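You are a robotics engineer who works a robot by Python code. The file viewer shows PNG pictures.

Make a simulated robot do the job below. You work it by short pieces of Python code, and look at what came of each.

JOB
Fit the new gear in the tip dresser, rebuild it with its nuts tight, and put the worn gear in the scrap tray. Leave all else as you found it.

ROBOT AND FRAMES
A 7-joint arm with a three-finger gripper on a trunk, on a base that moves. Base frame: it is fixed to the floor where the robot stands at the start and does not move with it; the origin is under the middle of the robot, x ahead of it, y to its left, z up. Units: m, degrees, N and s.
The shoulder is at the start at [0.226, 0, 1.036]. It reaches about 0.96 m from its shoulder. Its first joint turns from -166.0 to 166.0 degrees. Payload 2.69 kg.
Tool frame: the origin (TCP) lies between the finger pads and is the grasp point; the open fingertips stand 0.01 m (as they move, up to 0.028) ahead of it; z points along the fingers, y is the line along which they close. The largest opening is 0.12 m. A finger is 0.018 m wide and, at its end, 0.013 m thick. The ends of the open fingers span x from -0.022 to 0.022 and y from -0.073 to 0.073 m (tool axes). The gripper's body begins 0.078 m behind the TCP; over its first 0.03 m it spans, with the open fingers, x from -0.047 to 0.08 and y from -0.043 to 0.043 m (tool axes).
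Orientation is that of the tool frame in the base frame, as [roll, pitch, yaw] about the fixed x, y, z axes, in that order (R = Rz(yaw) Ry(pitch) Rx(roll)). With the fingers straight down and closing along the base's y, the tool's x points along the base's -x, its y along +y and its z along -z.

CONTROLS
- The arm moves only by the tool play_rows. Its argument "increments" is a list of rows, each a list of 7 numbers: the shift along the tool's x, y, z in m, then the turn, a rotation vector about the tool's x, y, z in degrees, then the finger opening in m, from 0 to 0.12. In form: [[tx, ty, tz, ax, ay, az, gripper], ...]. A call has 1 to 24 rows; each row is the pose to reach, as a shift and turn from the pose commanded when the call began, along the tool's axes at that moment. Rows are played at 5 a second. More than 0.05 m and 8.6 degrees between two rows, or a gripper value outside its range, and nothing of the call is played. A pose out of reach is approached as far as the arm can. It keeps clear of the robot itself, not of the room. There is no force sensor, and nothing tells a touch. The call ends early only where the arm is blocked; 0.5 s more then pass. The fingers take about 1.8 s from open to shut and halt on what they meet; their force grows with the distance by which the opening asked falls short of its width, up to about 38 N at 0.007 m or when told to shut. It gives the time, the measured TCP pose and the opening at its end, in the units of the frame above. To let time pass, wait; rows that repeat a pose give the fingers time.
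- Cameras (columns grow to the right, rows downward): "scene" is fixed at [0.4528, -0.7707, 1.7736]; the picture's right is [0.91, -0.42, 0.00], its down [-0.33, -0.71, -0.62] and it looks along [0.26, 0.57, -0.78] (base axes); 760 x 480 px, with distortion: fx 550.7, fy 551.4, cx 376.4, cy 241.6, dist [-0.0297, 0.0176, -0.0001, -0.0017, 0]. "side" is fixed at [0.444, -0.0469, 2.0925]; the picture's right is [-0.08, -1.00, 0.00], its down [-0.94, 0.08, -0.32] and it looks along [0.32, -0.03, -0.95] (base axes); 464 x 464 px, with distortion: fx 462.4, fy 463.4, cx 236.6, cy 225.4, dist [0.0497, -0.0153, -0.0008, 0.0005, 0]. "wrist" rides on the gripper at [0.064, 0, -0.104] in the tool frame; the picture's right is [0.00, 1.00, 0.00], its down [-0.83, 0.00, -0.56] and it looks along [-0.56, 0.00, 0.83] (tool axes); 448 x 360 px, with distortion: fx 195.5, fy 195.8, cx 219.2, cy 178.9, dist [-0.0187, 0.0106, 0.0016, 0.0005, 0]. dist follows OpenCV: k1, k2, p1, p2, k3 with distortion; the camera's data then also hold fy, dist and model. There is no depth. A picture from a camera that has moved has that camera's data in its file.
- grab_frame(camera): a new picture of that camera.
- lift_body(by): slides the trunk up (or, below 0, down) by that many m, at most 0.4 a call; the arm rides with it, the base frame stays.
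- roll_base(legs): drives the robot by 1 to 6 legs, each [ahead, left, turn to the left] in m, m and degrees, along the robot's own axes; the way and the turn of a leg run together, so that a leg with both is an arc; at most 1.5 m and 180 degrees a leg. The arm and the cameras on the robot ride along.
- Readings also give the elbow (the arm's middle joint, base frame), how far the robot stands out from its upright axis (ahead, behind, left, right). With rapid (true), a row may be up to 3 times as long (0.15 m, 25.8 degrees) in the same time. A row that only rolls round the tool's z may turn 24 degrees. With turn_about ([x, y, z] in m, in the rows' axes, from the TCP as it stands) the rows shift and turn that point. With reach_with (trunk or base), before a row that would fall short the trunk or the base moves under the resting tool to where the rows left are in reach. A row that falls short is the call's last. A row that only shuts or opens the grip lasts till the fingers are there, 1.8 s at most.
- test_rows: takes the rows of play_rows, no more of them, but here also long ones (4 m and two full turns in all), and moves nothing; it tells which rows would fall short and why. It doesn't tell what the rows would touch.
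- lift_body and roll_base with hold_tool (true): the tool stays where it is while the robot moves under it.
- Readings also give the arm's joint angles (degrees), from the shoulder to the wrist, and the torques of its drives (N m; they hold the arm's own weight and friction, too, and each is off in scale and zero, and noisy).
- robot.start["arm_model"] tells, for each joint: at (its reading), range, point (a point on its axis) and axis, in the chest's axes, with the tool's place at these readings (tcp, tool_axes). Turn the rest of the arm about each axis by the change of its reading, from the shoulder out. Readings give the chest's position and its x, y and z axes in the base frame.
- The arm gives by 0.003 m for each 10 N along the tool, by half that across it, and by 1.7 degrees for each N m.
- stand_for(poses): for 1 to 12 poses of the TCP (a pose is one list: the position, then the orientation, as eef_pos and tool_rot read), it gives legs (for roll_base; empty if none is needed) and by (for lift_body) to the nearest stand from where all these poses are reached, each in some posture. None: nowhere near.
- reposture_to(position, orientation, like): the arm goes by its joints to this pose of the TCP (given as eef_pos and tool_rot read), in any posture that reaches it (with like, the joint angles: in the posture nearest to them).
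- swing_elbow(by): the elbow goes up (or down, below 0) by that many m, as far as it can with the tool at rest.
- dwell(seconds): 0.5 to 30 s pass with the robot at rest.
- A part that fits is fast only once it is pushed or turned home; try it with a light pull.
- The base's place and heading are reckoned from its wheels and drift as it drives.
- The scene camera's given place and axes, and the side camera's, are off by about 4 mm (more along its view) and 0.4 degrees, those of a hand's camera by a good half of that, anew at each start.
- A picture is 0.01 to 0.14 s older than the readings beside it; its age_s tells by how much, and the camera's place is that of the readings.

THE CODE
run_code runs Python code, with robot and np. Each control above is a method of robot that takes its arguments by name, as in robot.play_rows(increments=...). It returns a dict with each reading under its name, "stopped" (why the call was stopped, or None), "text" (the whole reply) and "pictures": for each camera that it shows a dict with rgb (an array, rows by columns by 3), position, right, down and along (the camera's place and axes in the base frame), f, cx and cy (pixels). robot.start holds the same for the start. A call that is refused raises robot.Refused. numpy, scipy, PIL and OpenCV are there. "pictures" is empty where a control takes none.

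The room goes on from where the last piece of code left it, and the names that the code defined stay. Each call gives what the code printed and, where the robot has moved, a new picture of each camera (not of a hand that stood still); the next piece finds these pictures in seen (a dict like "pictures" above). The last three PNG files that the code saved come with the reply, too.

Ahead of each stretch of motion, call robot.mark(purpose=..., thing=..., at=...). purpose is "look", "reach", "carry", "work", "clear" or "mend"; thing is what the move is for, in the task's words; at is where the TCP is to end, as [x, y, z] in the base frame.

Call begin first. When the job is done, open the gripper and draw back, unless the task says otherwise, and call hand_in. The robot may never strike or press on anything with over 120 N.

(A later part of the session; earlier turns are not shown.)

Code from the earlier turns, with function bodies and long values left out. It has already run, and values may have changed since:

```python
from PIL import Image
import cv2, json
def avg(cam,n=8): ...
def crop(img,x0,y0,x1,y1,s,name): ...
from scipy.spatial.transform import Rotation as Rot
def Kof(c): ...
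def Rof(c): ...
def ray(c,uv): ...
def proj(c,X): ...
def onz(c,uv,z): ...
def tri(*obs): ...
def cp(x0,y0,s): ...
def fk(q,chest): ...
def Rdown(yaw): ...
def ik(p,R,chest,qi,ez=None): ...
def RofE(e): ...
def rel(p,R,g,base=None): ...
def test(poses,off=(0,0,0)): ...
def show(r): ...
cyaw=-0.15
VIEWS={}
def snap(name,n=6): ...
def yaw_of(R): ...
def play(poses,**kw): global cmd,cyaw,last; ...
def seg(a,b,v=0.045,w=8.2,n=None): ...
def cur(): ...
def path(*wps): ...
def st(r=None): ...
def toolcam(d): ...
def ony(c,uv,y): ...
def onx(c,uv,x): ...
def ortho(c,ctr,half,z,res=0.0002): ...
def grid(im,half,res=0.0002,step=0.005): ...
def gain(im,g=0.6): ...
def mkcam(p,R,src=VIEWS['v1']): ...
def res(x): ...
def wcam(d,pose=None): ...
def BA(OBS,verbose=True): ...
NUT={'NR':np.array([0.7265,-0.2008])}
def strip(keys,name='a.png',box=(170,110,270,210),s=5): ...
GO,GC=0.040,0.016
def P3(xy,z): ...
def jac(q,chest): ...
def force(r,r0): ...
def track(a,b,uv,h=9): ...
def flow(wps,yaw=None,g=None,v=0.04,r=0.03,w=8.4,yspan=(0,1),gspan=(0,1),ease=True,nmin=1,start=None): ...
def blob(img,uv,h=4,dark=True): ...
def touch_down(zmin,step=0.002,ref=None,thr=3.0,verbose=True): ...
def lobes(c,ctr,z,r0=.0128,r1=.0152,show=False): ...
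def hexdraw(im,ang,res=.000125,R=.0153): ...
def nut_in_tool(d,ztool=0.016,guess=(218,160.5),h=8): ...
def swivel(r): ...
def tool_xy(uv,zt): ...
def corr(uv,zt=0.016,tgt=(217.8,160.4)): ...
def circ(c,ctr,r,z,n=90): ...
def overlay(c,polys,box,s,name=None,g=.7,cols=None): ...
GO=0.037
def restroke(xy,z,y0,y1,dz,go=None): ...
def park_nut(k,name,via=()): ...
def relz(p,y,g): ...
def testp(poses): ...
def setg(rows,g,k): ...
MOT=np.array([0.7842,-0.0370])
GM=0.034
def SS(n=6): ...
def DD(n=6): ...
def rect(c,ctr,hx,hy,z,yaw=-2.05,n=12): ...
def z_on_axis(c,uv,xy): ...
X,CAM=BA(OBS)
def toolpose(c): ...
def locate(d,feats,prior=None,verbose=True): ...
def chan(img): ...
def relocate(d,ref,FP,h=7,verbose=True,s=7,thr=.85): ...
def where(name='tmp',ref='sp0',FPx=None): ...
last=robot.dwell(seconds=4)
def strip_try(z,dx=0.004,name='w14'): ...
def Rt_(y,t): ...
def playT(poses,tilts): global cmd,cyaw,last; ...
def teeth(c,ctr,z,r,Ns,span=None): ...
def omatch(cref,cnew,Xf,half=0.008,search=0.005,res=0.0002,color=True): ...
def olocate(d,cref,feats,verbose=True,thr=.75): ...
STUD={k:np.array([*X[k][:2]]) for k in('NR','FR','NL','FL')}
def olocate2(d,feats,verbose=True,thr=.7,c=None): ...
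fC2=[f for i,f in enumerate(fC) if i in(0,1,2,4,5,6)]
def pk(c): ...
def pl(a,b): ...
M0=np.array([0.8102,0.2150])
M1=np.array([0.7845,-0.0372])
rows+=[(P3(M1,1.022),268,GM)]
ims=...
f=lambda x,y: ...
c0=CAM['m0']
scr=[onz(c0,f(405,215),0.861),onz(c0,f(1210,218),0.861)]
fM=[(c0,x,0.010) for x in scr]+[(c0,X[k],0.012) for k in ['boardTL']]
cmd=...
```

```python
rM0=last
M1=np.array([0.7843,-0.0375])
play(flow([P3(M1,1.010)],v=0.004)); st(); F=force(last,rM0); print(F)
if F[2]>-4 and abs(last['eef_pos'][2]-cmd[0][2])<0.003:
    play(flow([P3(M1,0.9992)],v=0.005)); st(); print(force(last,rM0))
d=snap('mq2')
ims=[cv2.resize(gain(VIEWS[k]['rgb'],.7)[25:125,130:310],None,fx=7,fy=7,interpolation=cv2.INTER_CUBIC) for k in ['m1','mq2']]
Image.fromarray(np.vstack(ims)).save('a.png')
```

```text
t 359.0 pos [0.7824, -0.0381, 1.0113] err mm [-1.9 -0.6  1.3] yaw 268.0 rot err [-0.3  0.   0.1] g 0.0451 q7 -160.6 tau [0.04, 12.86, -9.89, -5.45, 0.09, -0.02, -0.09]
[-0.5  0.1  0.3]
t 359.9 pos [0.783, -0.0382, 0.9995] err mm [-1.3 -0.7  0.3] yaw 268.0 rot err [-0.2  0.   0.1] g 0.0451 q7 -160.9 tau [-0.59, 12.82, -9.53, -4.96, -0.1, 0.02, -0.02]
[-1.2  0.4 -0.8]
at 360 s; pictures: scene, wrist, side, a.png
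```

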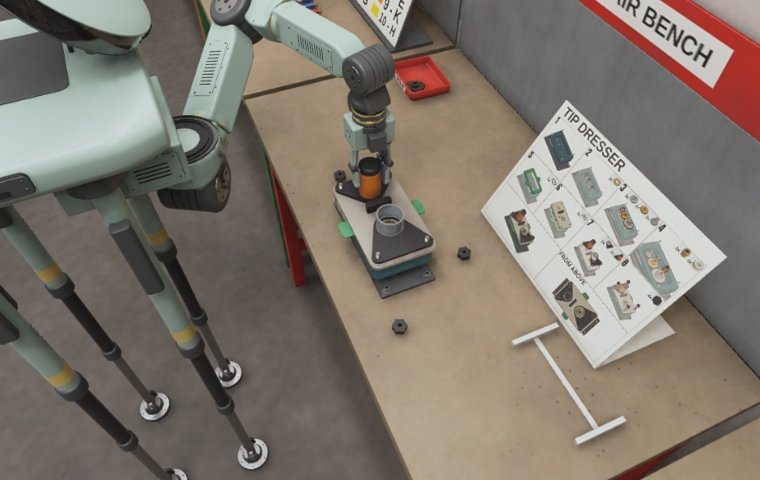

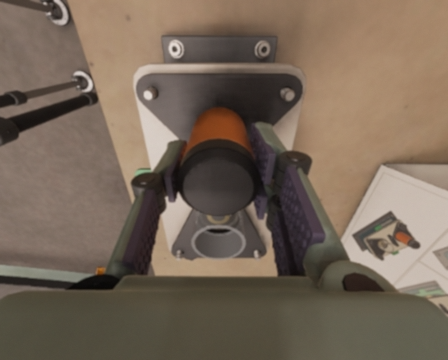

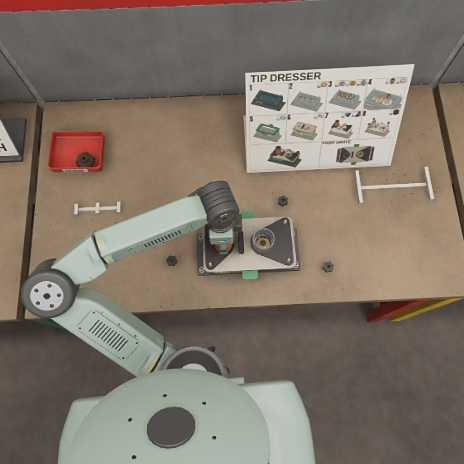

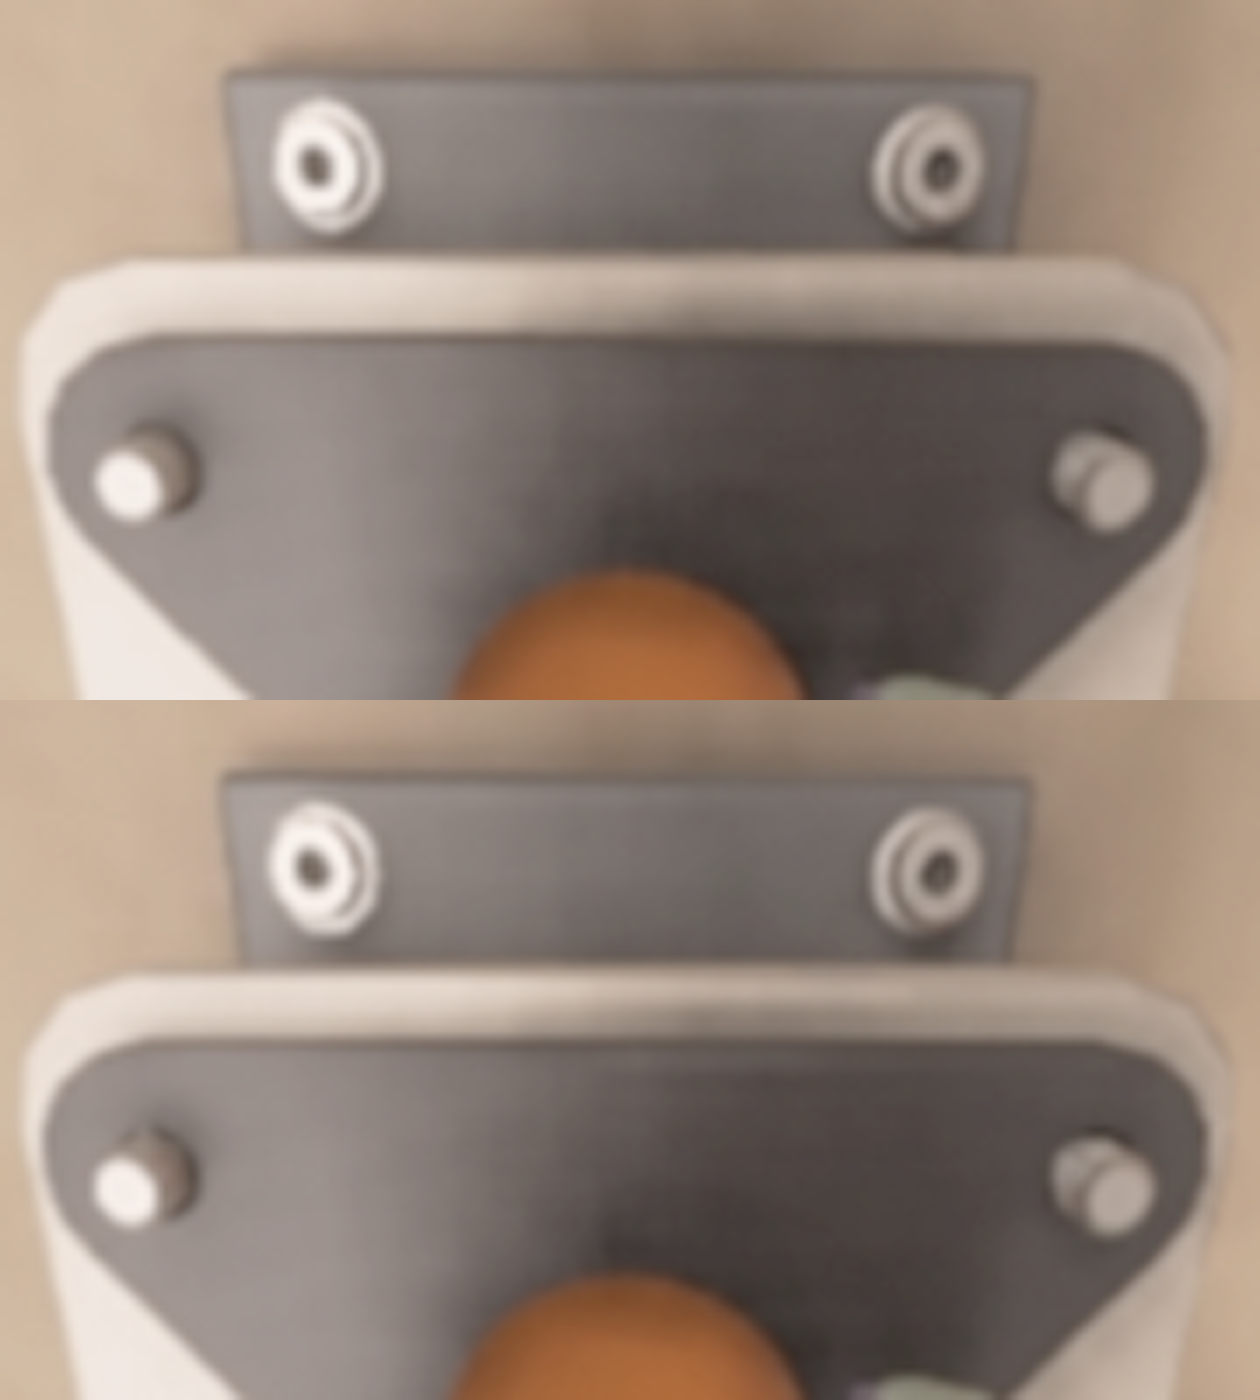

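```python
play([(P3(M1,0.9985),268,GM)])
robot.mark(purpose="clear",thing="motor bracket",at=[M1[0],M1[1],1.055])
play([(P3(M1,0.9995),268,0.064),(P3(M1,0.9995),268,0.064)])
N0=np.array([0.7705,0.1085])
robot.mark(purpose="reach",thing="nut",at=[N0[0],N0[1],0.881])
rows=flow([P3(M1,1.062),P3(N0,1.062),P3(N0,0.905)],yaw=195,r=[0.016,0.06],yspan=(0.25,0.95),v=0.038)
k=next(i for i,r in enumerate(rows) if r[0][1]>0.03)
rows=setg(rows,GO,k)
rows+=[(P3(N0,0.900),195,GO)]
print([(r[0].round(3).tolist(),round(r[1]),r[2]) for r in rows])
play(rows); st()
d=snap('a0')
strip(['p9','a0'],box=(160,100,280,220),s=7)
```

```text
[([0.784, -0.038, 1.012], 268, np.float64(0.064)), ([0.784, -0.038, 1.032], 268, np.float64(0.064)), ([0.784, -0.035, 1.056], 268, np.float64(0.064)), ([0.782, -0.008, 1.062], 262, np.float64(0.064)), ([0.779, 0.024, 1.062], 254, np.float64(0.064)), ([0.775, 0.057, 1.062], 246, 0.037), ([0.772, 0.089, 1.051], 238, 0.037), ([0.771, 0.106, 1.023], 230, 0.037), ([0.77, 0.108, 0.991], 222, 0.037), ([0.77, 0.108, 0.962], 214, 0.037), ([0.77, 0.108, 0.937], 206, 0.037), ([0.77, 0.108, 0.918], 198, 0.037), ([0.77, 0.108, 0.905], 195, 0.037), ([0.77, 0.108, 0.9], 195, 0.037)]
t 364.1 pos [0.769, 0.1063, 0.8984] err mm [-1.5 -2.2 -1.6] yaw 195 rot err [-0.1  0.4  0.2] g 0.0364 q7 -71.4 tau [-0.04, 13.56, -8.55, -2.89, -0.02, -0.14, -0.14]
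at 364 s; pictures: scene, wrist, side, a.png
```

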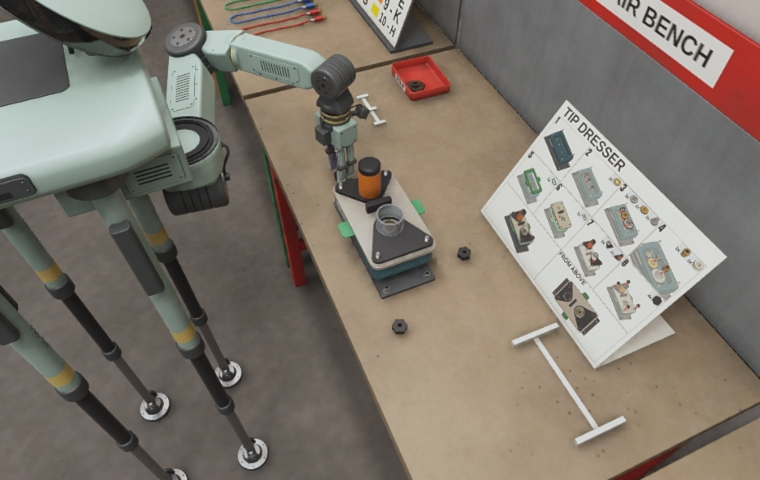

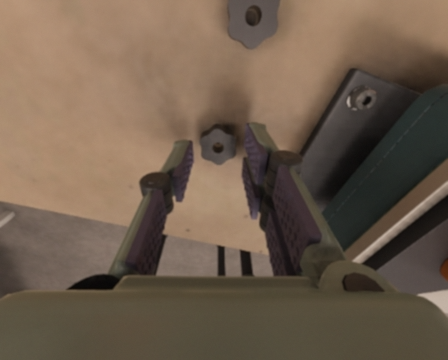

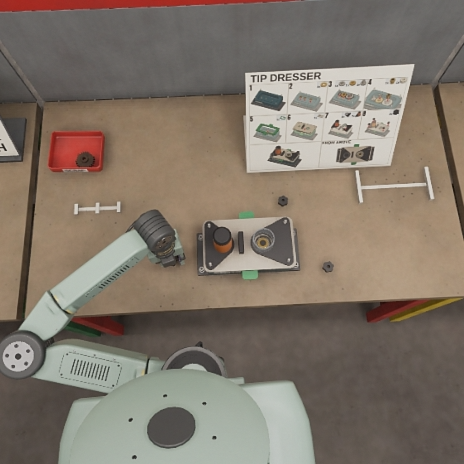

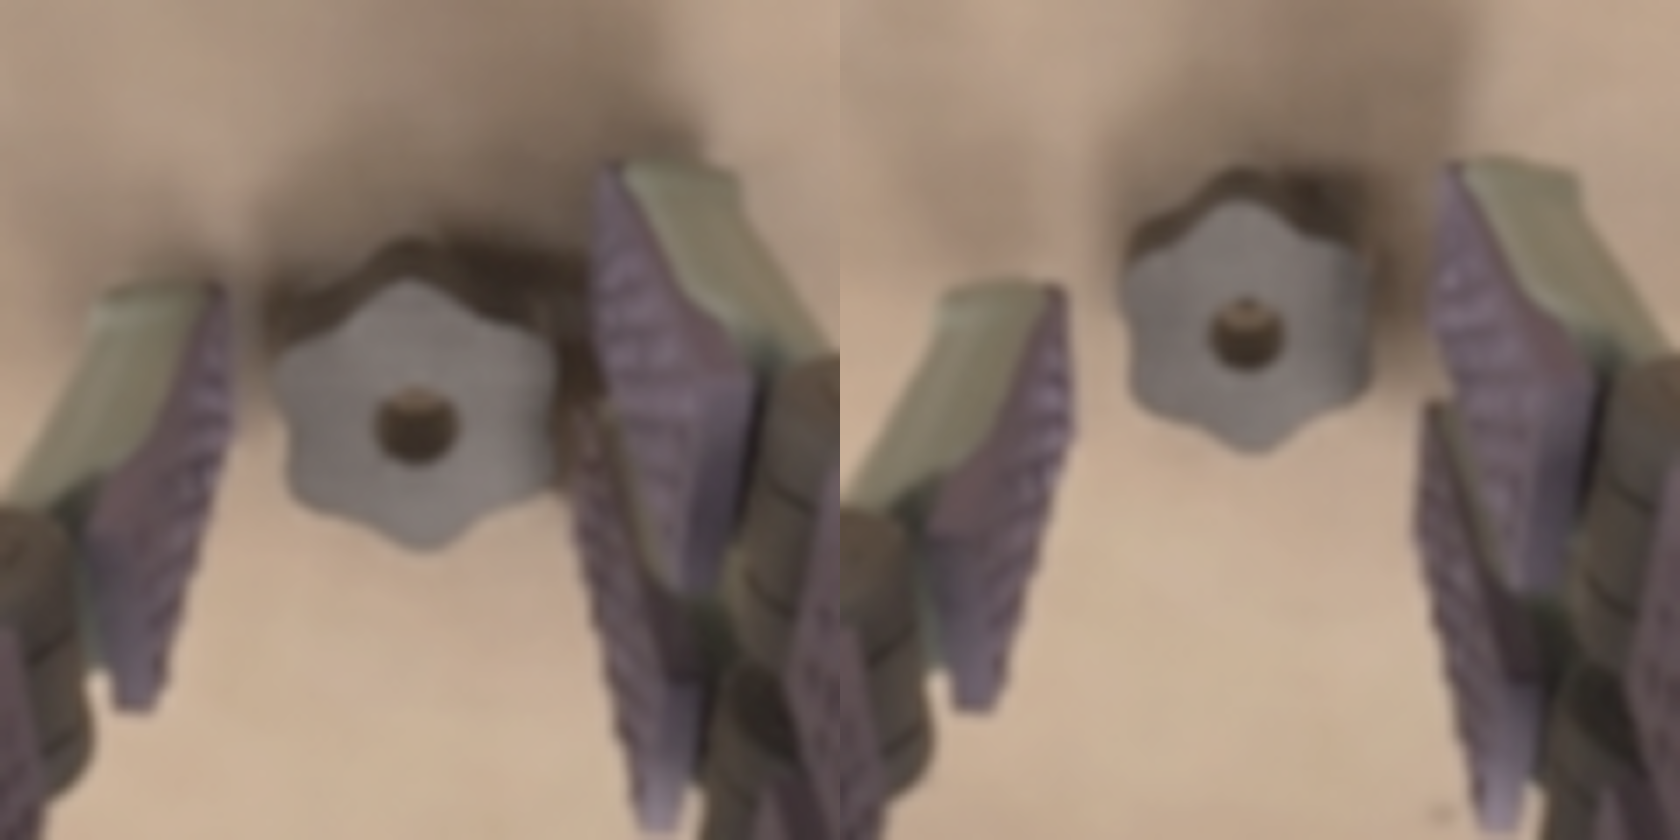

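```python
def hole(d,guess,r=9):
    g=cv2.GaussianBlur(d['rgb'].astype(np.float32).mean(2),(0,0),0.5)
    u,v=guess
    for it in range(3):
        yy,xx=np.mgrid[0:g.shape[0],0:g.shape[1]]; rr=np.hypot(xx-u,yy-v)
        ring=np.median(g[(rr>r-1.5)&(rr<r+1.5)]); m=rr<r-1.5
        lo=np.percentile(g[m],10); w=np.clip((ring-g)/(0.35*(ring-lo)),0,1)*m; w[w<.3]=0
        u,v=(w*xx).sum()/w.sum(),(w*yy).sum()/w.sum()
    return np.array([u,v])
print(hole(VIEWS['p9'],(219,160)),hole(VIEWS['p8'],(218,160)))
uv=hole(d,(217.6,147.4)); print(uv)
e=tool_xy(uv,0.0345)-tool_xy((218,160.5),0.016); c_=(cmd[1]@e)[:2]; print(e,c_, tool_xy((218,160.5),0.016))
assert np.linalg.norm(c_)<0.003
N1=N0+c_
play(flow([P3(N1,0.8815)],v=0.012)); st()
d=snap('a1'); print(hole(d,(218,160)))
play([(cmd[0],195,GC),(cmd[0],195,GC)]); st()
d=snap('a2'); print(hole(d,(218,160)))
strip(['p8','a1','a2'],box=(180,120,260,200),s=7)
```

```text
[218.725  160.7984] [219.1934 160.7314]
[217.6707 147.6214]
[ 0.001  -0.0004  0.0185] [0.0009 0.0007] [-0.0008  0.0003  0.016 ]
t 365.0 pos [0.77, 0.1085, 0.8815] err mm [-1.4 -0.7  0. ] yaw 195.0 rot err [-0.1  0.5  0.4] g 0.0364 q7 -71.3 tau [-0.73, 13.91, -8.91, -1.6, 0.04, -0.18, -0.06]
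[219.3515 160.626 ]
t 366.1 pos [0.7699, 0.1086, 0.8815] err mm [-1.5 -0.6  0. ] yaw 195 rot err [-0.4 -0.   0.3] g 0.0281 q7 -71.2 tau [0.13, 13.66, -8.39, -2.25, 0.0, -0.1, -0.12]
[219.3217 160.5596]
at 366 s; pictures: scene, wrist, side, a.png
```

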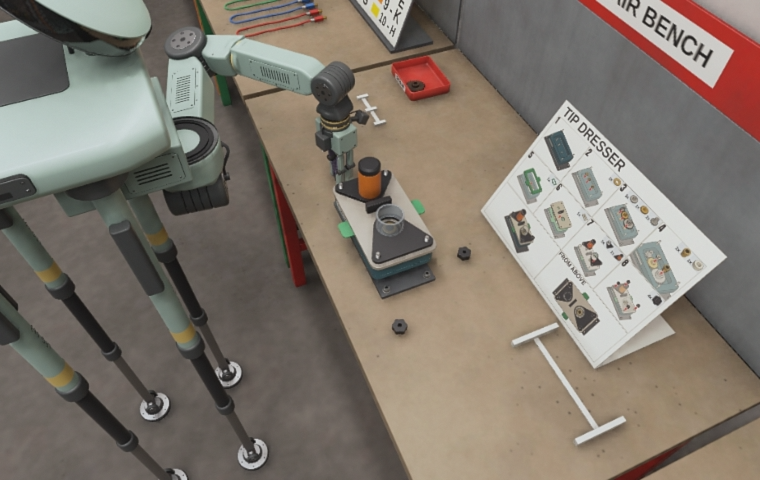

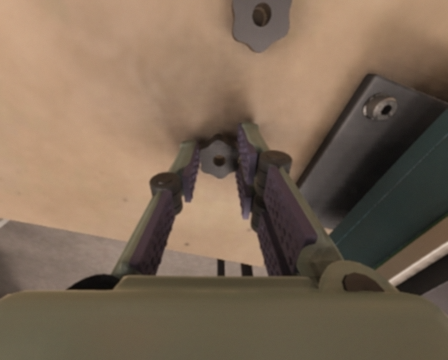

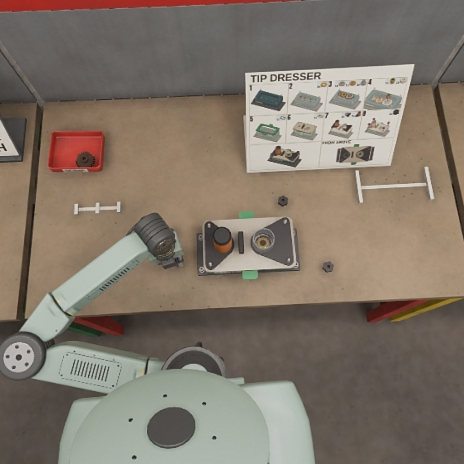

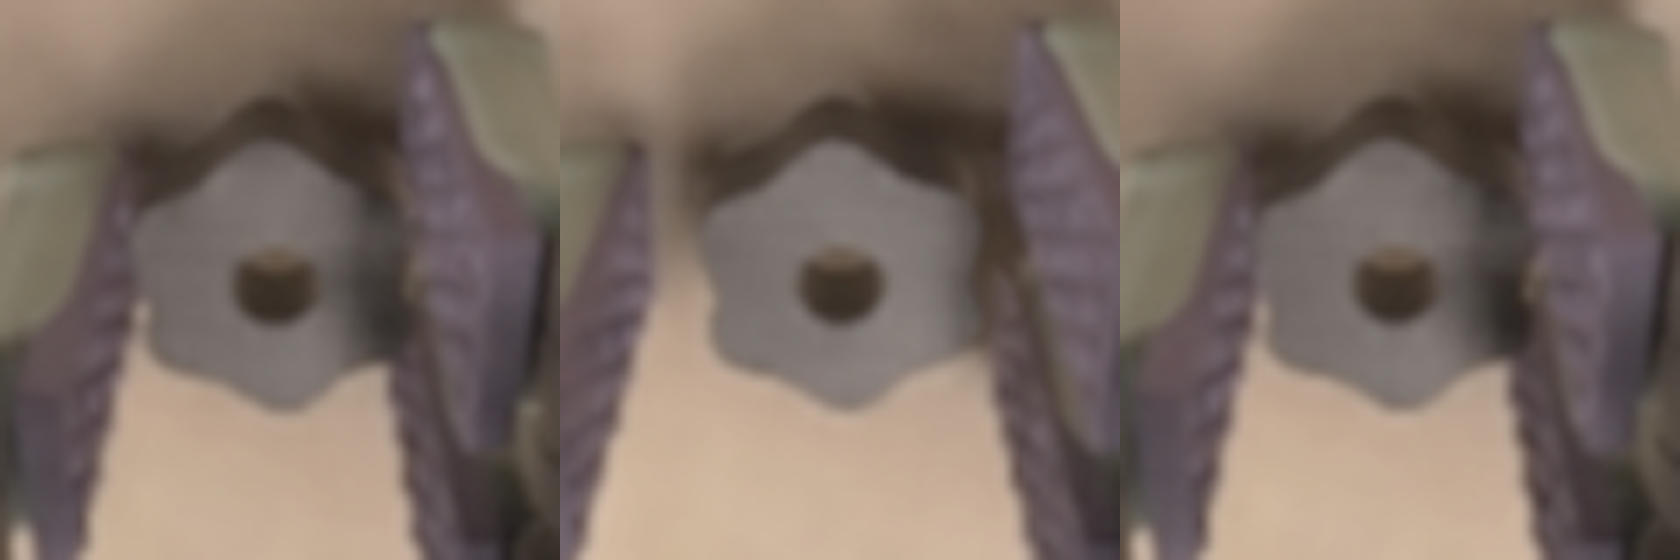

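```python
for k in ['s0','s1','s2','p0','p1','fr3','fr4','fr5','fr6','fl1','fl2','fl3','fl_1539','nl0','nl1','nl2','nl3','nl4']:
    v=VIEWS[k]; print(k,v['cmd'][0].round(4),v['cmd'][2],v['meas'][0],v['meas'][2], round(np.degrees(np.arctan2(-v['cmd'][1][0,1],v['cmd'][1][1,1])),1))
print(NUT,STUD,[X[k] for k in ['sNL','sFL','sNR','sFR']])
T=np.array([0.7333,-0.0007])
robot.mark(purpose="carry",thing="nut",at=[T[0],T[1],0.9764])
rows=flow([P3(N1,1.003),np.array([0.735,0.05,1.003]),P3(T,1.003),P3(T,0.989)],yaw=178,r=[0.04,0.02,0.012],v=0.03,yspan=(0.2,0.8))
rows+=[(P3(T,0.987),178,GC)]
play(rows); st(); rN0=last
d=snap('a3')
strip(['nl3','nl4','a3'],box=(0,0,448,360),s=1.4)
```

```text
s0 [ 0.726  -0.2006  0.9766] 0.016 [ 0.7262 -0.1996  0.9752] 0.028 -112.0
s1 [ 0.726  -0.2006  0.9778] 0.016 [ 0.7261 -0.2016  0.9754] 0.0279 -112.0
s2 [ 0.726  -0.2006  0.9793] 0.016 [ 0.725  -0.2027  0.9804] 0.028 -112.0
p0 [ 0.72  -0.315  0.895] 0.016 [ 0.7203 -0.3162  0.8959] 0.028 98.0
p1 [ 0.72   -0.315   0.8815] 0.016 [ 0.7196 -0.316   0.8821] 0.028 98.0
fr3 [ 0.831  -0.2044  0.9728] 0.016 [ 0.8292 -0.2045  0.9735] 0.0283 -102.0
fr4 [ 0.8304 -0.2044  0.9741] 0.016 [ 0.8282 -0.2052  0.976 ] 0.0281 -102.0
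fr5 [ 0.8304 -0.2044  0.9781] 0.016 [ 0.8299 -0.2045  0.9765] 0.0278 -102.0
fr6 [ 0.8304 -0.2044  0.9794] 0.016 [ 0.8295 -0.2047  0.9797] 0.0279 -102.0
fl1 [ 0.8368 -0.0043  0.9704] 0.037 [ 0.836  -0.0039  0.969 ] 0.0384 -32.0
fl2 [ 0.8368 -0.0043  0.9708] 0.016 [ 0.8368 -0.003   0.9708] 0.0276 67.0
fl3 [ 0.8368 -0.0043  0.9713] 0.016 [ 0.8357 -0.0023  0.974 ] 0.0284 67.0
fl_1539 [ 0.8369 -0.0036  0.9798] 0.016 [ 0.8366 -0.0042  0.9798] 0.0284 67.0
nl0 [ 0.7325 -0.0009  0.988 ] 0.037 [ 0.7302 -0.0028  0.9883] 0.037 -32.0
nl1 [ 0.734  -0.0006  0.9704] 0.037 [ 0.7321 -0.0001  0.9713] 0.037 -32.0
nl2 [ 0.7338 -0.0014  0.9708] 0.016 [ 0.734  -0.0002  0.9723] 0.0277 54.0
nl3 [ 0.7338 -0.0014  0.9713] 0.016 [0.7307 0.0002 0.9726] 0.0277 178.0
nl4 [ 0.7333 -0.0007  0.9798] 0.016 [0.7322 0.001  0.9816] 0.0282 148.0
{'NR': array([ 0.726 , -0.2006]), 'FR': array([ 0.8304, -0.2044]), 'NL': array([ 0.7331, -0.0005]), 'FL': array([ 0.8368, -0.0041])} {'NR': array([ 0.726 , -0.2001]), 'FR': array([ 0.8293, -0.2037]), 'NL': array([ 0.7322, -0.001 ]), 'FL': array([ 0.8361, -0.004 ])} [array([ 0.7324, -0.0016,  0.9489]), array([ 0.8356, -0.0047,  0.9493]), array([ 0.7253, -0.1999,  0.9474]), array([ 0.8299, -0.2035,  0.9456])]
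t 369.0 pos [0.7319, -0.0025, 0.9888] err mm [-1.4 -1.8  1.8] yaw 178 rot err [ 0.  -0.   0.2] g 0.0281 q7 -72.3 tau [0.28, 11.98, -7.16, -4.44, 0.08, -0.18, -0.03]
at 369 s; pictures: scene, wrist, side, a.png
```

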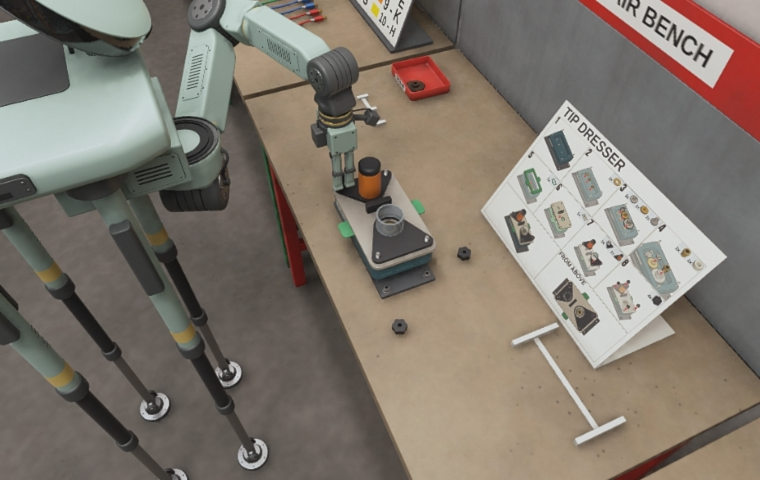

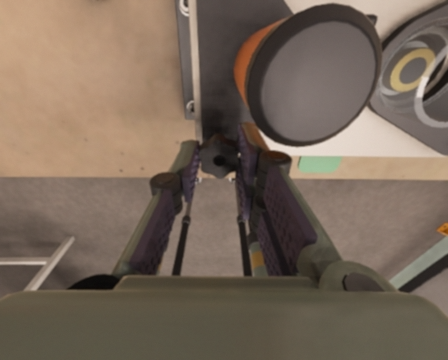

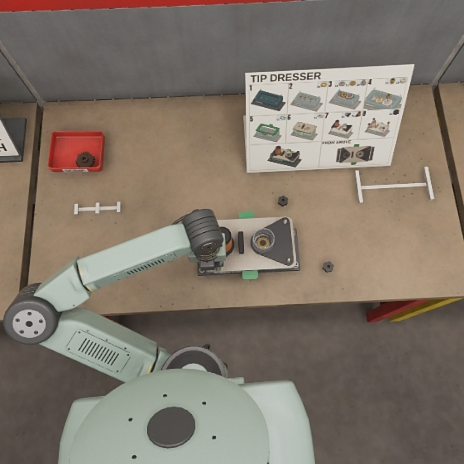

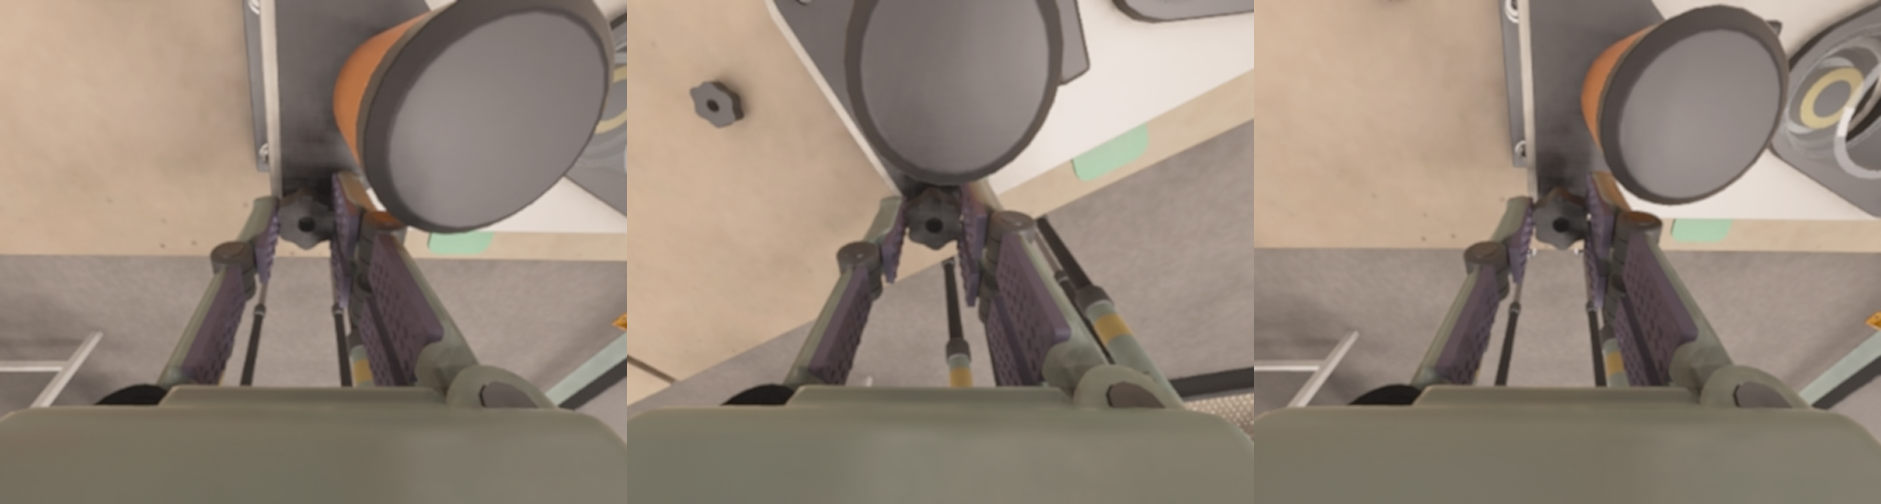

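```python
ims=[cv2.resize(gain(VIEWS[k]['rgb'],.55)[60:200,110:360],None,fx=6,fy=6,interpolation=cv2.INTER_CUBIC) for k in ['nl3','a3']]
Image.fromarray(np.vstack(ims)).save('a.png')
v=VIEWS['nl3']; cref=wcam(v,v['cmd']); print(hole(v,(218.5,160.5)),hole(VIEWS['a3'],(219,160.5)))
```

```text
[219.8285 159.6577] [220.4574 159.8754]
at 369 s; pictures: a.png
```

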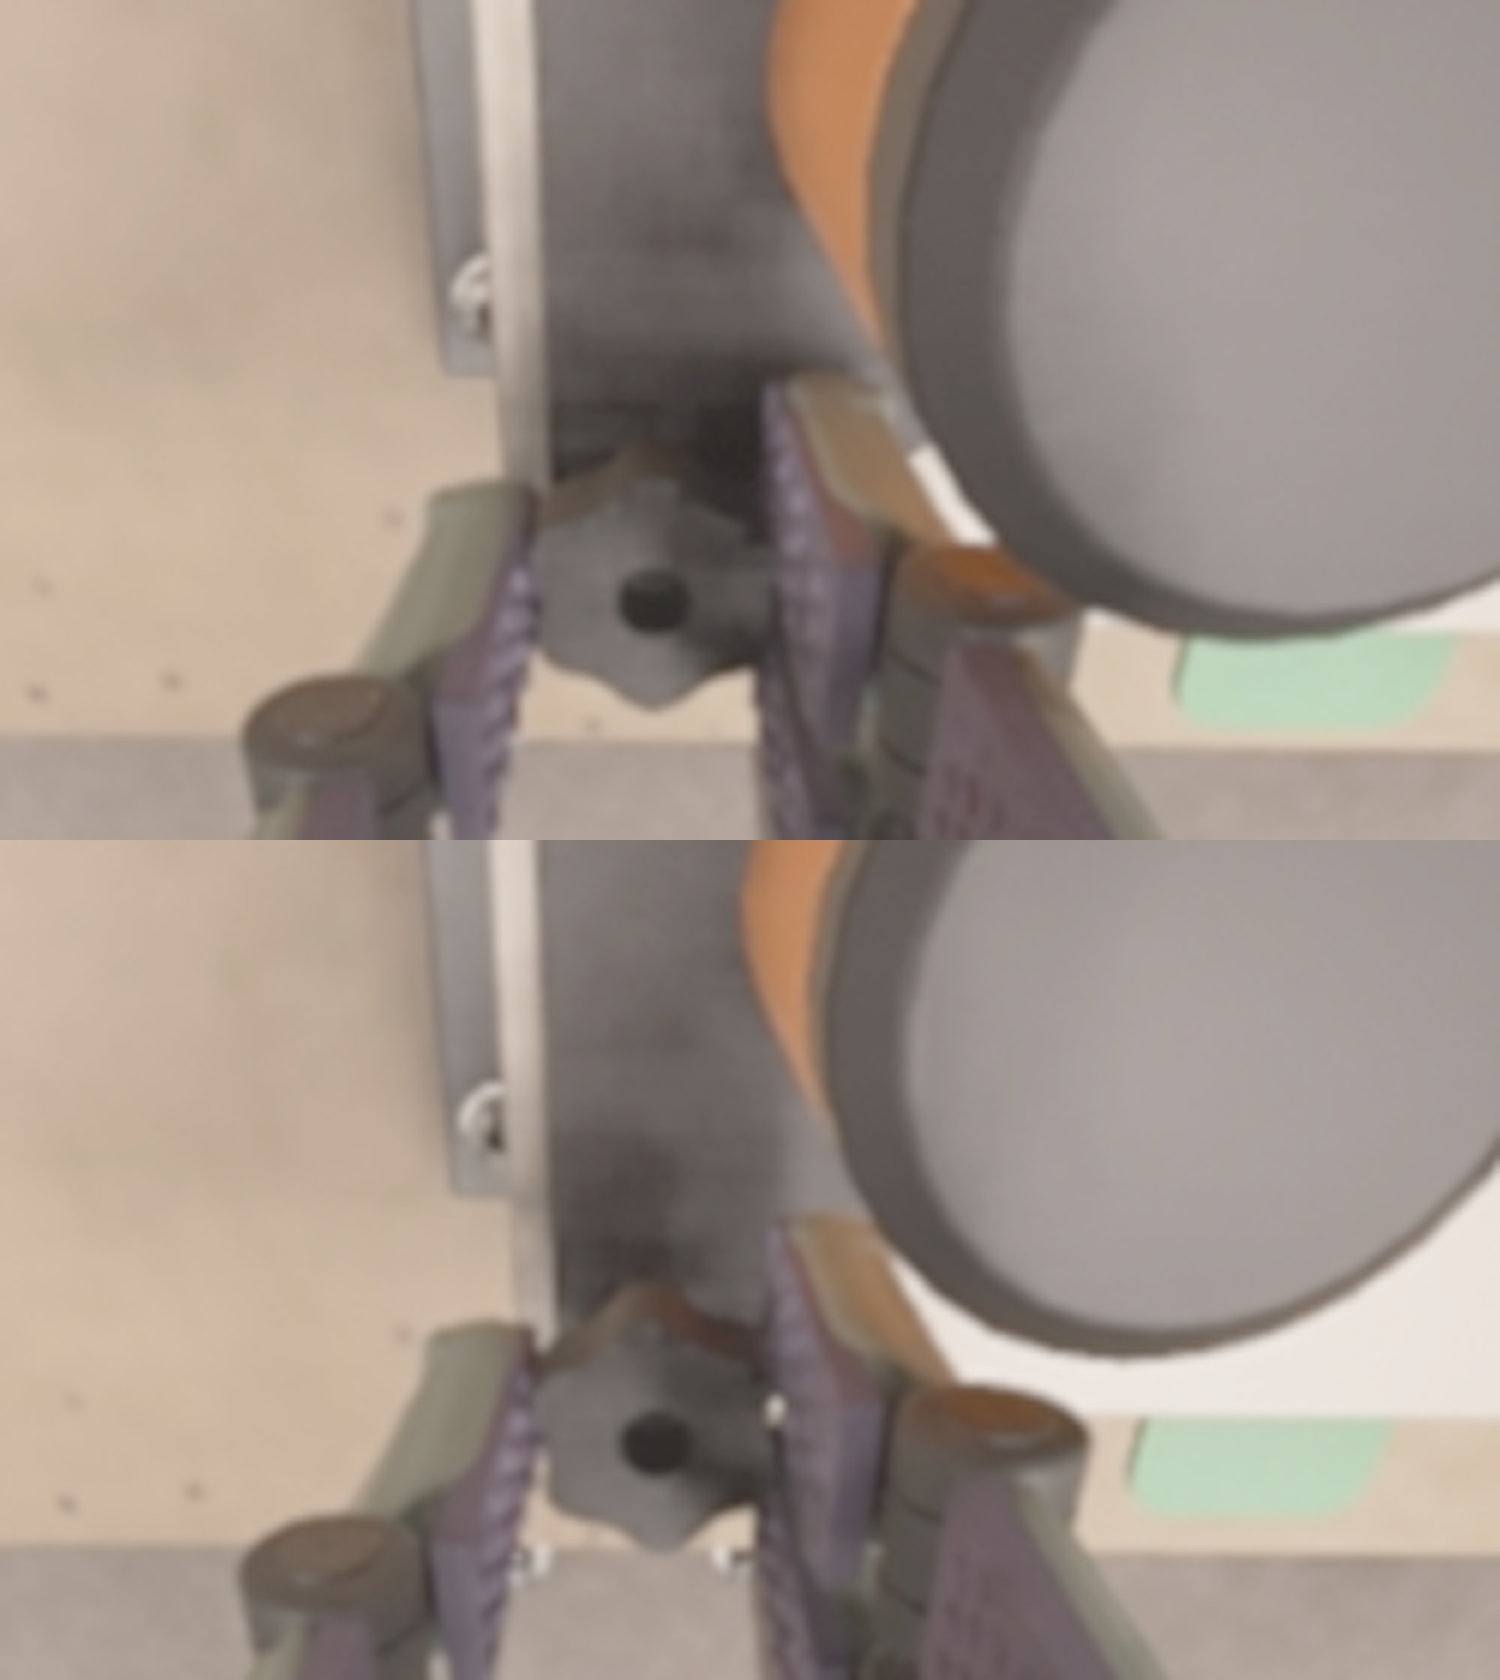

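```python
f=lambda x,y:(x/6+109.5,y/6+59.5)
fN=[(cref,onz(cref,f(37,692),0.848),0.006),(cref,onz(cref,f(172,681),0.848),0.006),(cref,onz(cref,f(452,370),0.853),0.004),(cref,onz(cref,f(1185,712),0.925),0.005),(cref,onz(cref,f(1420,705),0.925),0.006)]
c,pt,Rt=olocate2(VIEWS['a3'],fN,thr=.6)
print('rel to on-stud pose',((pt-v['cmd'][0])*1000).round(1))
# cover left edge
for k,cc,pts in [('nl3',cref,[f(472,20),f(500,440)]),('a3',c,[f(490,20),f(513,440)])]:
    print(k,[onz(cc,p,0.932).round(4) for p in pts])
print(onz(cref,f(1400,632),0.932),onz(c,f(1300,1417-840),0.932))
```

```text
tool [ 0.7351 -0.0023  0.9881] -cmd [ 1.8 -1.6  1.1] rot [-0.11 -0.08 -0.15] 5 of 5 resid [[-0.1, -0.1], [0.0, -0.1], [-0.0, 0.1], [0.0, 0.0], [0.0, 0.0]]
rel to on-stud pose [ 1.3 -0.9 16.8]
nl3 [array([0.7896, 0.0155, 0.932 ]), array([0.7443, 0.0171, 0.932 ])]
a3 [array([0.7902, 0.0146, 0.932 ]), array([0.7394, 0.0168, 0.932 ])]
[ 0.714 -0.104  0.932] [ 0.715  -0.0989  0.932 ]
at 369 s; pictures: none, as the robot has not moved
```

```python
T=np.array([0.7326,-0.0001])
play(flow([P3(T,0.9845),P3(T,0.9790)],v=0.003,r=0.001)); st(); F=force(last,rN0); print(F)
d=snap('a4'); c,pt,Rt=olocate2(d,fN,thr=.6); print('rel',((pt-v['cmd'][0])*1000).round(1))
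if F[2]>-4:
    play(flow([P3(T,0.9750)],v=0.003)); st(); F=force(last,rN0); print(F)
    d=snap('a5'); c,pt,Rt=olocate2(d,fN,thr=.6); print('rel',((pt-v['cmd'][0])*1000).round(1))
strip(['nl3','a4','a5'],box=(180,120,260,200),s=7)
```

```text
t 370.2 pos [0.7311, 0.0003, 0.979] err mm [-1.5  0.4  0. ] yaw 178.0 rot err [-0.  -0.1  0.1] g 0.0281 q7 -72.5 tau [-0.64, 11.1, -6.86, -4.45, -0.34, -0.27, -0.08]
[-1.2 -0.3  0.2]
tool [ 0.7346 -0.0012  0.9782] -cmd [ 2.  -1.1 -0.8] rot [-0.06 -0.15 -0.21] 5 of 5 resid [[-0.1, -0.2], [0.1, -0.2], [-0.0, 0.2], [0.2, 0.1], [-0.1, -0.1]]
rel [0.8 0.2 6.9]
t 370.9 pos [0.7325, -0.0004, 0.9777] err mm [-0.1 -0.3  2.7] yaw 178.0 rot err [-0.1 -0.1  0.1] g 0.0281 q7 -72.4 tau [-0.19, 10.96, -5.94, -2.29, -1.12, -0.4, -0.18]
[-4.4 -1.7 -4.7]
tool [ 0.7349 -0.001   0.9769] -cmd [ 2.3 -0.9  1.9] rot [-0.2  -0.14 -0.18] 5 of 5 resid [[-0.0, -0.0], [0.1, -0.2], [-0.1, -0.0], [0.0, 0.1], [0.0, 0.1]]
rel [1.1 0.4 5.6]
at 371 s; pictures: scene, wrist, side, a.png
```

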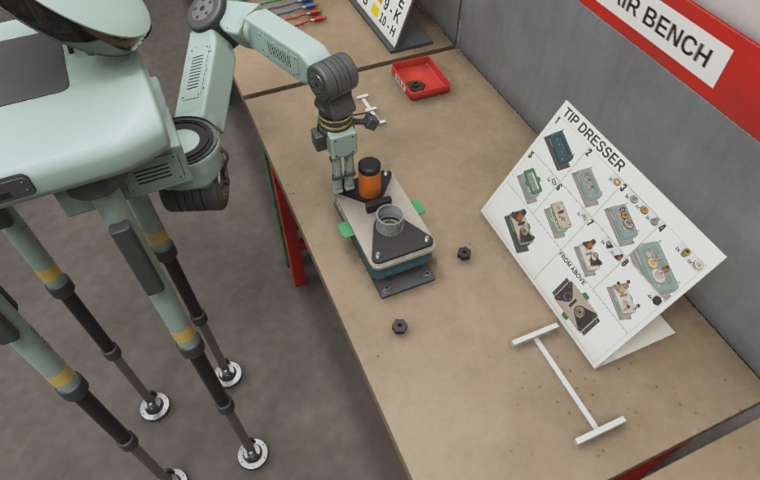

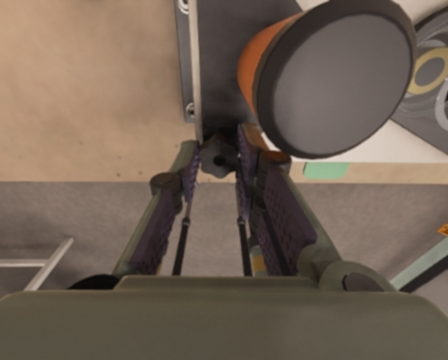

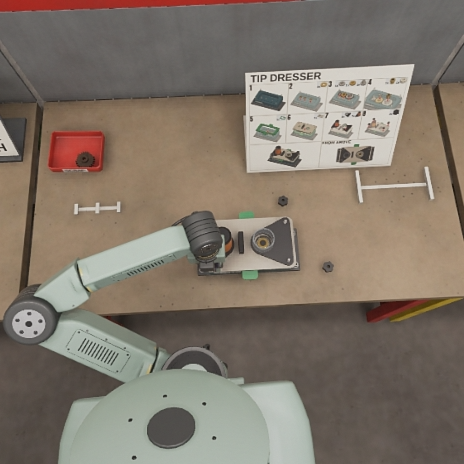

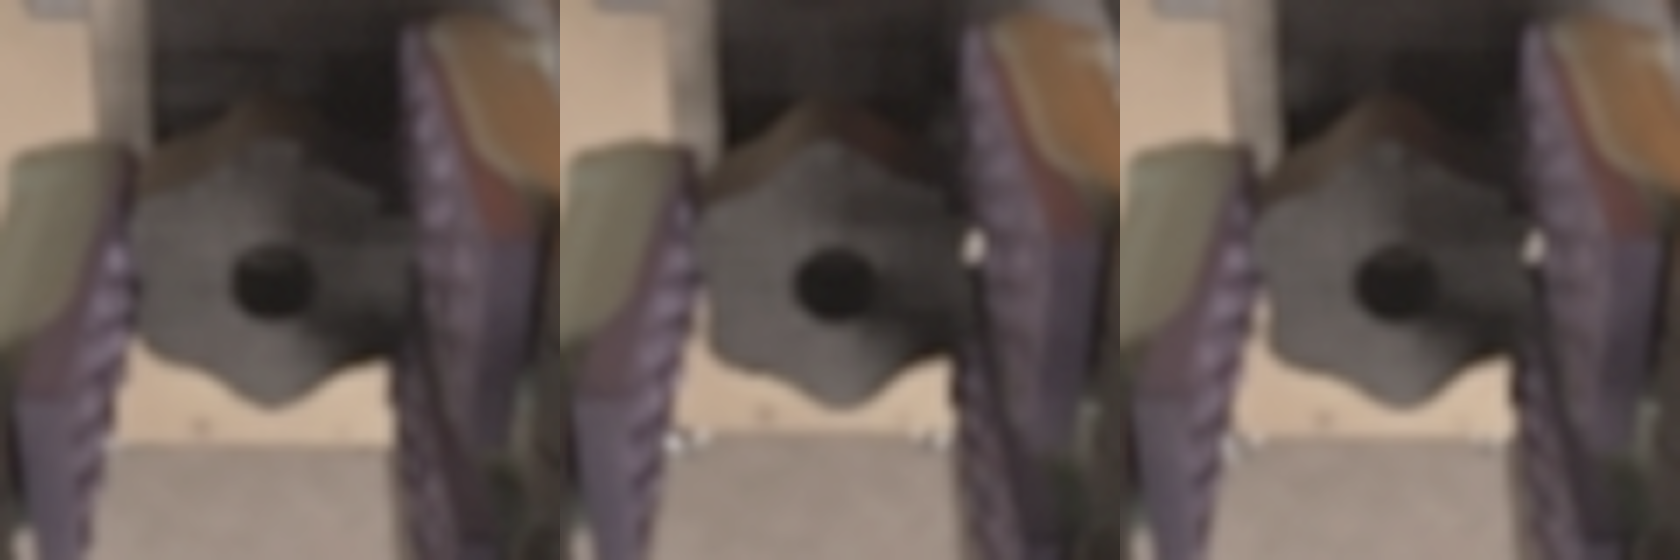

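```python
T=np.array([0.7329,-0.0004])
robot.mark(purpose="work",thing="nut",at=[T[0],T[1],0.9704])
play(seg(cur(),(P3(T,0.9742),-62,GC),w=23.9)); st(); r1=last
d=snap('a6')
play([(P3(T,0.9795),-62,GC)]); st(); print(force(last,r1))
d=snap('a7')
strip(['a6','a7'],box=(120,60,320,220),s=4)
```

```text
t 373.6 pos [0.7308, -0.0016, 0.976] err mm [-2.1 -1.2  1.8] yaw -62.0 rot err [-0.3 -0.1  0.5] g 0.0281 q7 159.1 tau [-0.1, 12.29, -5.8, -1.97, -0.7, 0.48, -0.05]
t 374.0 pos [0.7308, -0.0016, 0.976] err mm [-2.1 -1.2 -3.5] yaw -62 rot err [-0.1  0.   0.3] g 0.0281 q7 159.2 tau [-1.07, 14.01, -9.97, -4.63, -0.31, 1.02, -0.01]
[ 1.2  2.6 15.7]
at 374 s; pictures: scene, wrist, side, a.png
```

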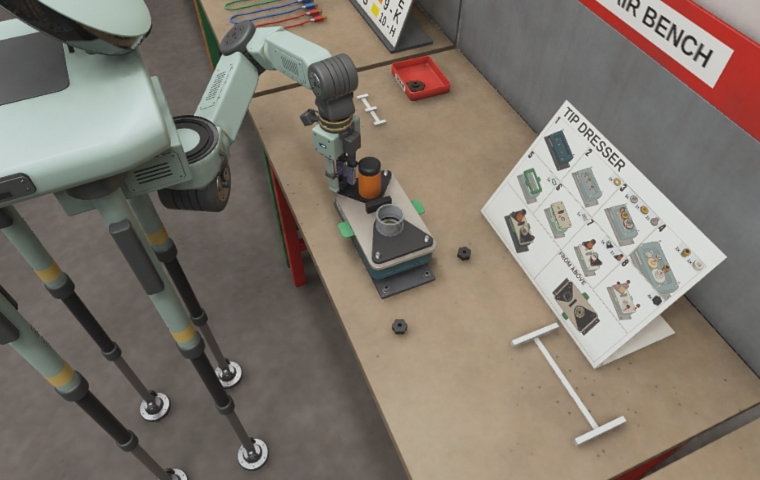

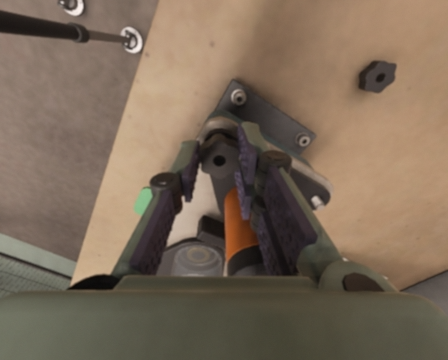

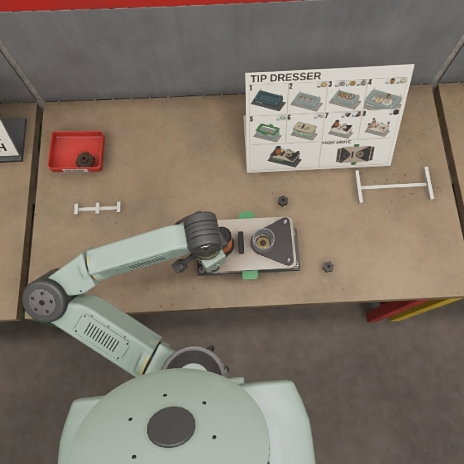

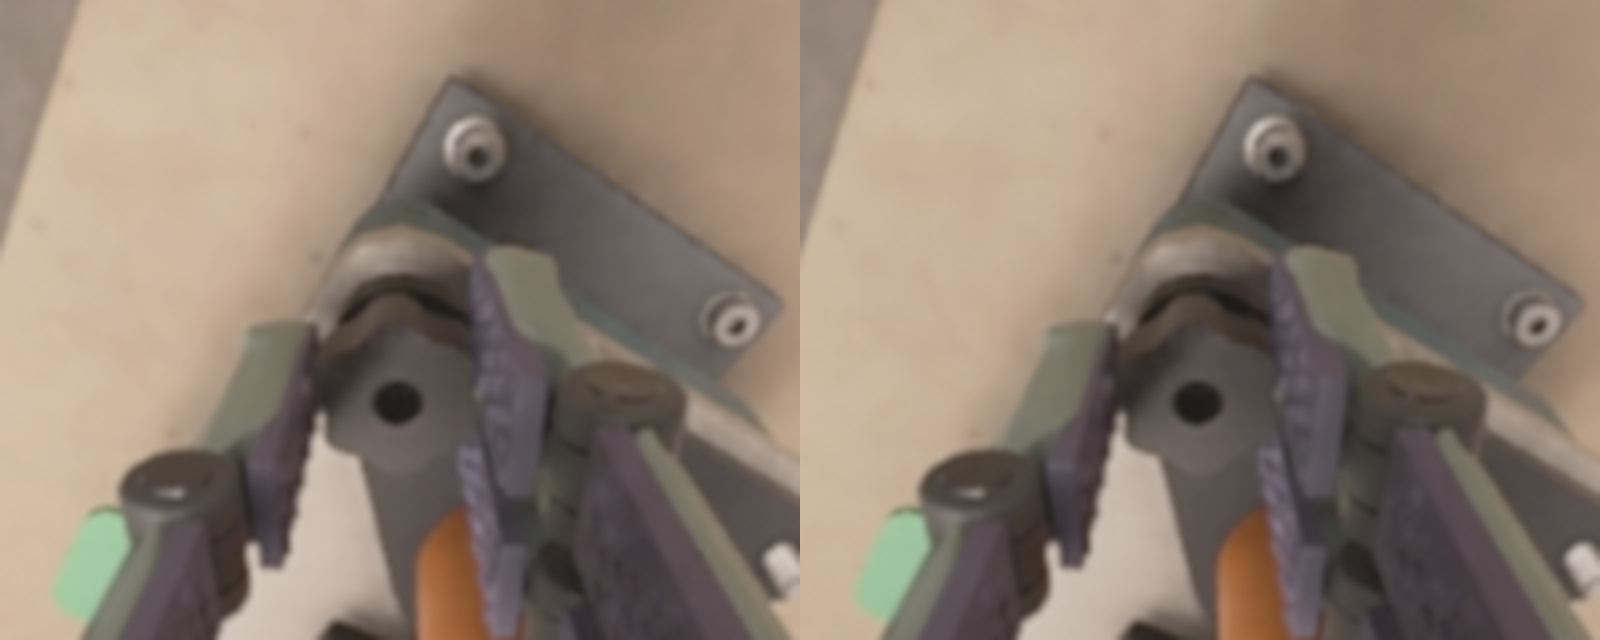

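```python
def stat(tag=''):
    r=last; R=RofE(r['tool_rot']); e=np.degrees(Rot.from_matrix(R@cmd[1].T).as_rotvec())
    print(tag,'t',r['clock'],'z',r['eef_pos'][2],'err',((np.array(r['eef_pos'])-cmd[0])*1000).round(1),'yaw',round(cyaw,1),'rot',e.round(1),'g',r['grip_width'],'t7',r['joint torques'][6]); return e[2],r['joint torques'][6]
play([(P3(T,0.9754),-62,GC)])
for k in range(1,5):
    z=0.9704+(1440-240*k)/240*0.001
    restroke(T,z,178,-62,-0.001); ez,t7=stat(240*(k+1))
    d=snap('a8_%d'%k,3)
    if abs(t7)>0.5 or abs(ez)>1.5: break
strip(['a7']+['a8_%d'%j for j in range(1,k+1)],box=(180,110,260,200),s=4)
```

```text
480 t 380.9 z 0.9741 err [-1.4 -0.4 -0.3] yaw -62.0 rot [-0.4  0.   0.3] g 0.0275 t7 -0.03
720 t 387.9 z 0.9745 err [-0.1 -0.9  1.1] yaw -62.0 rot [ 0.  -0.2  0.2] g 0.0275 t7 0.04
960 t 394.6 z 0.973 err [-0.3 -1.   0.6] yaw -62.0 rot [-0.2 -0.1  0.1] g 0.0281 t7 -0.04
1200 t 401.3 z 0.9722 err [-3.  -0.7  0.8] yaw -62.0 rot [ 0.  -0.  -0.2] g 0.0277 t7 -0.01
at 401 s; pictures: scene, wrist, side, a.png
```

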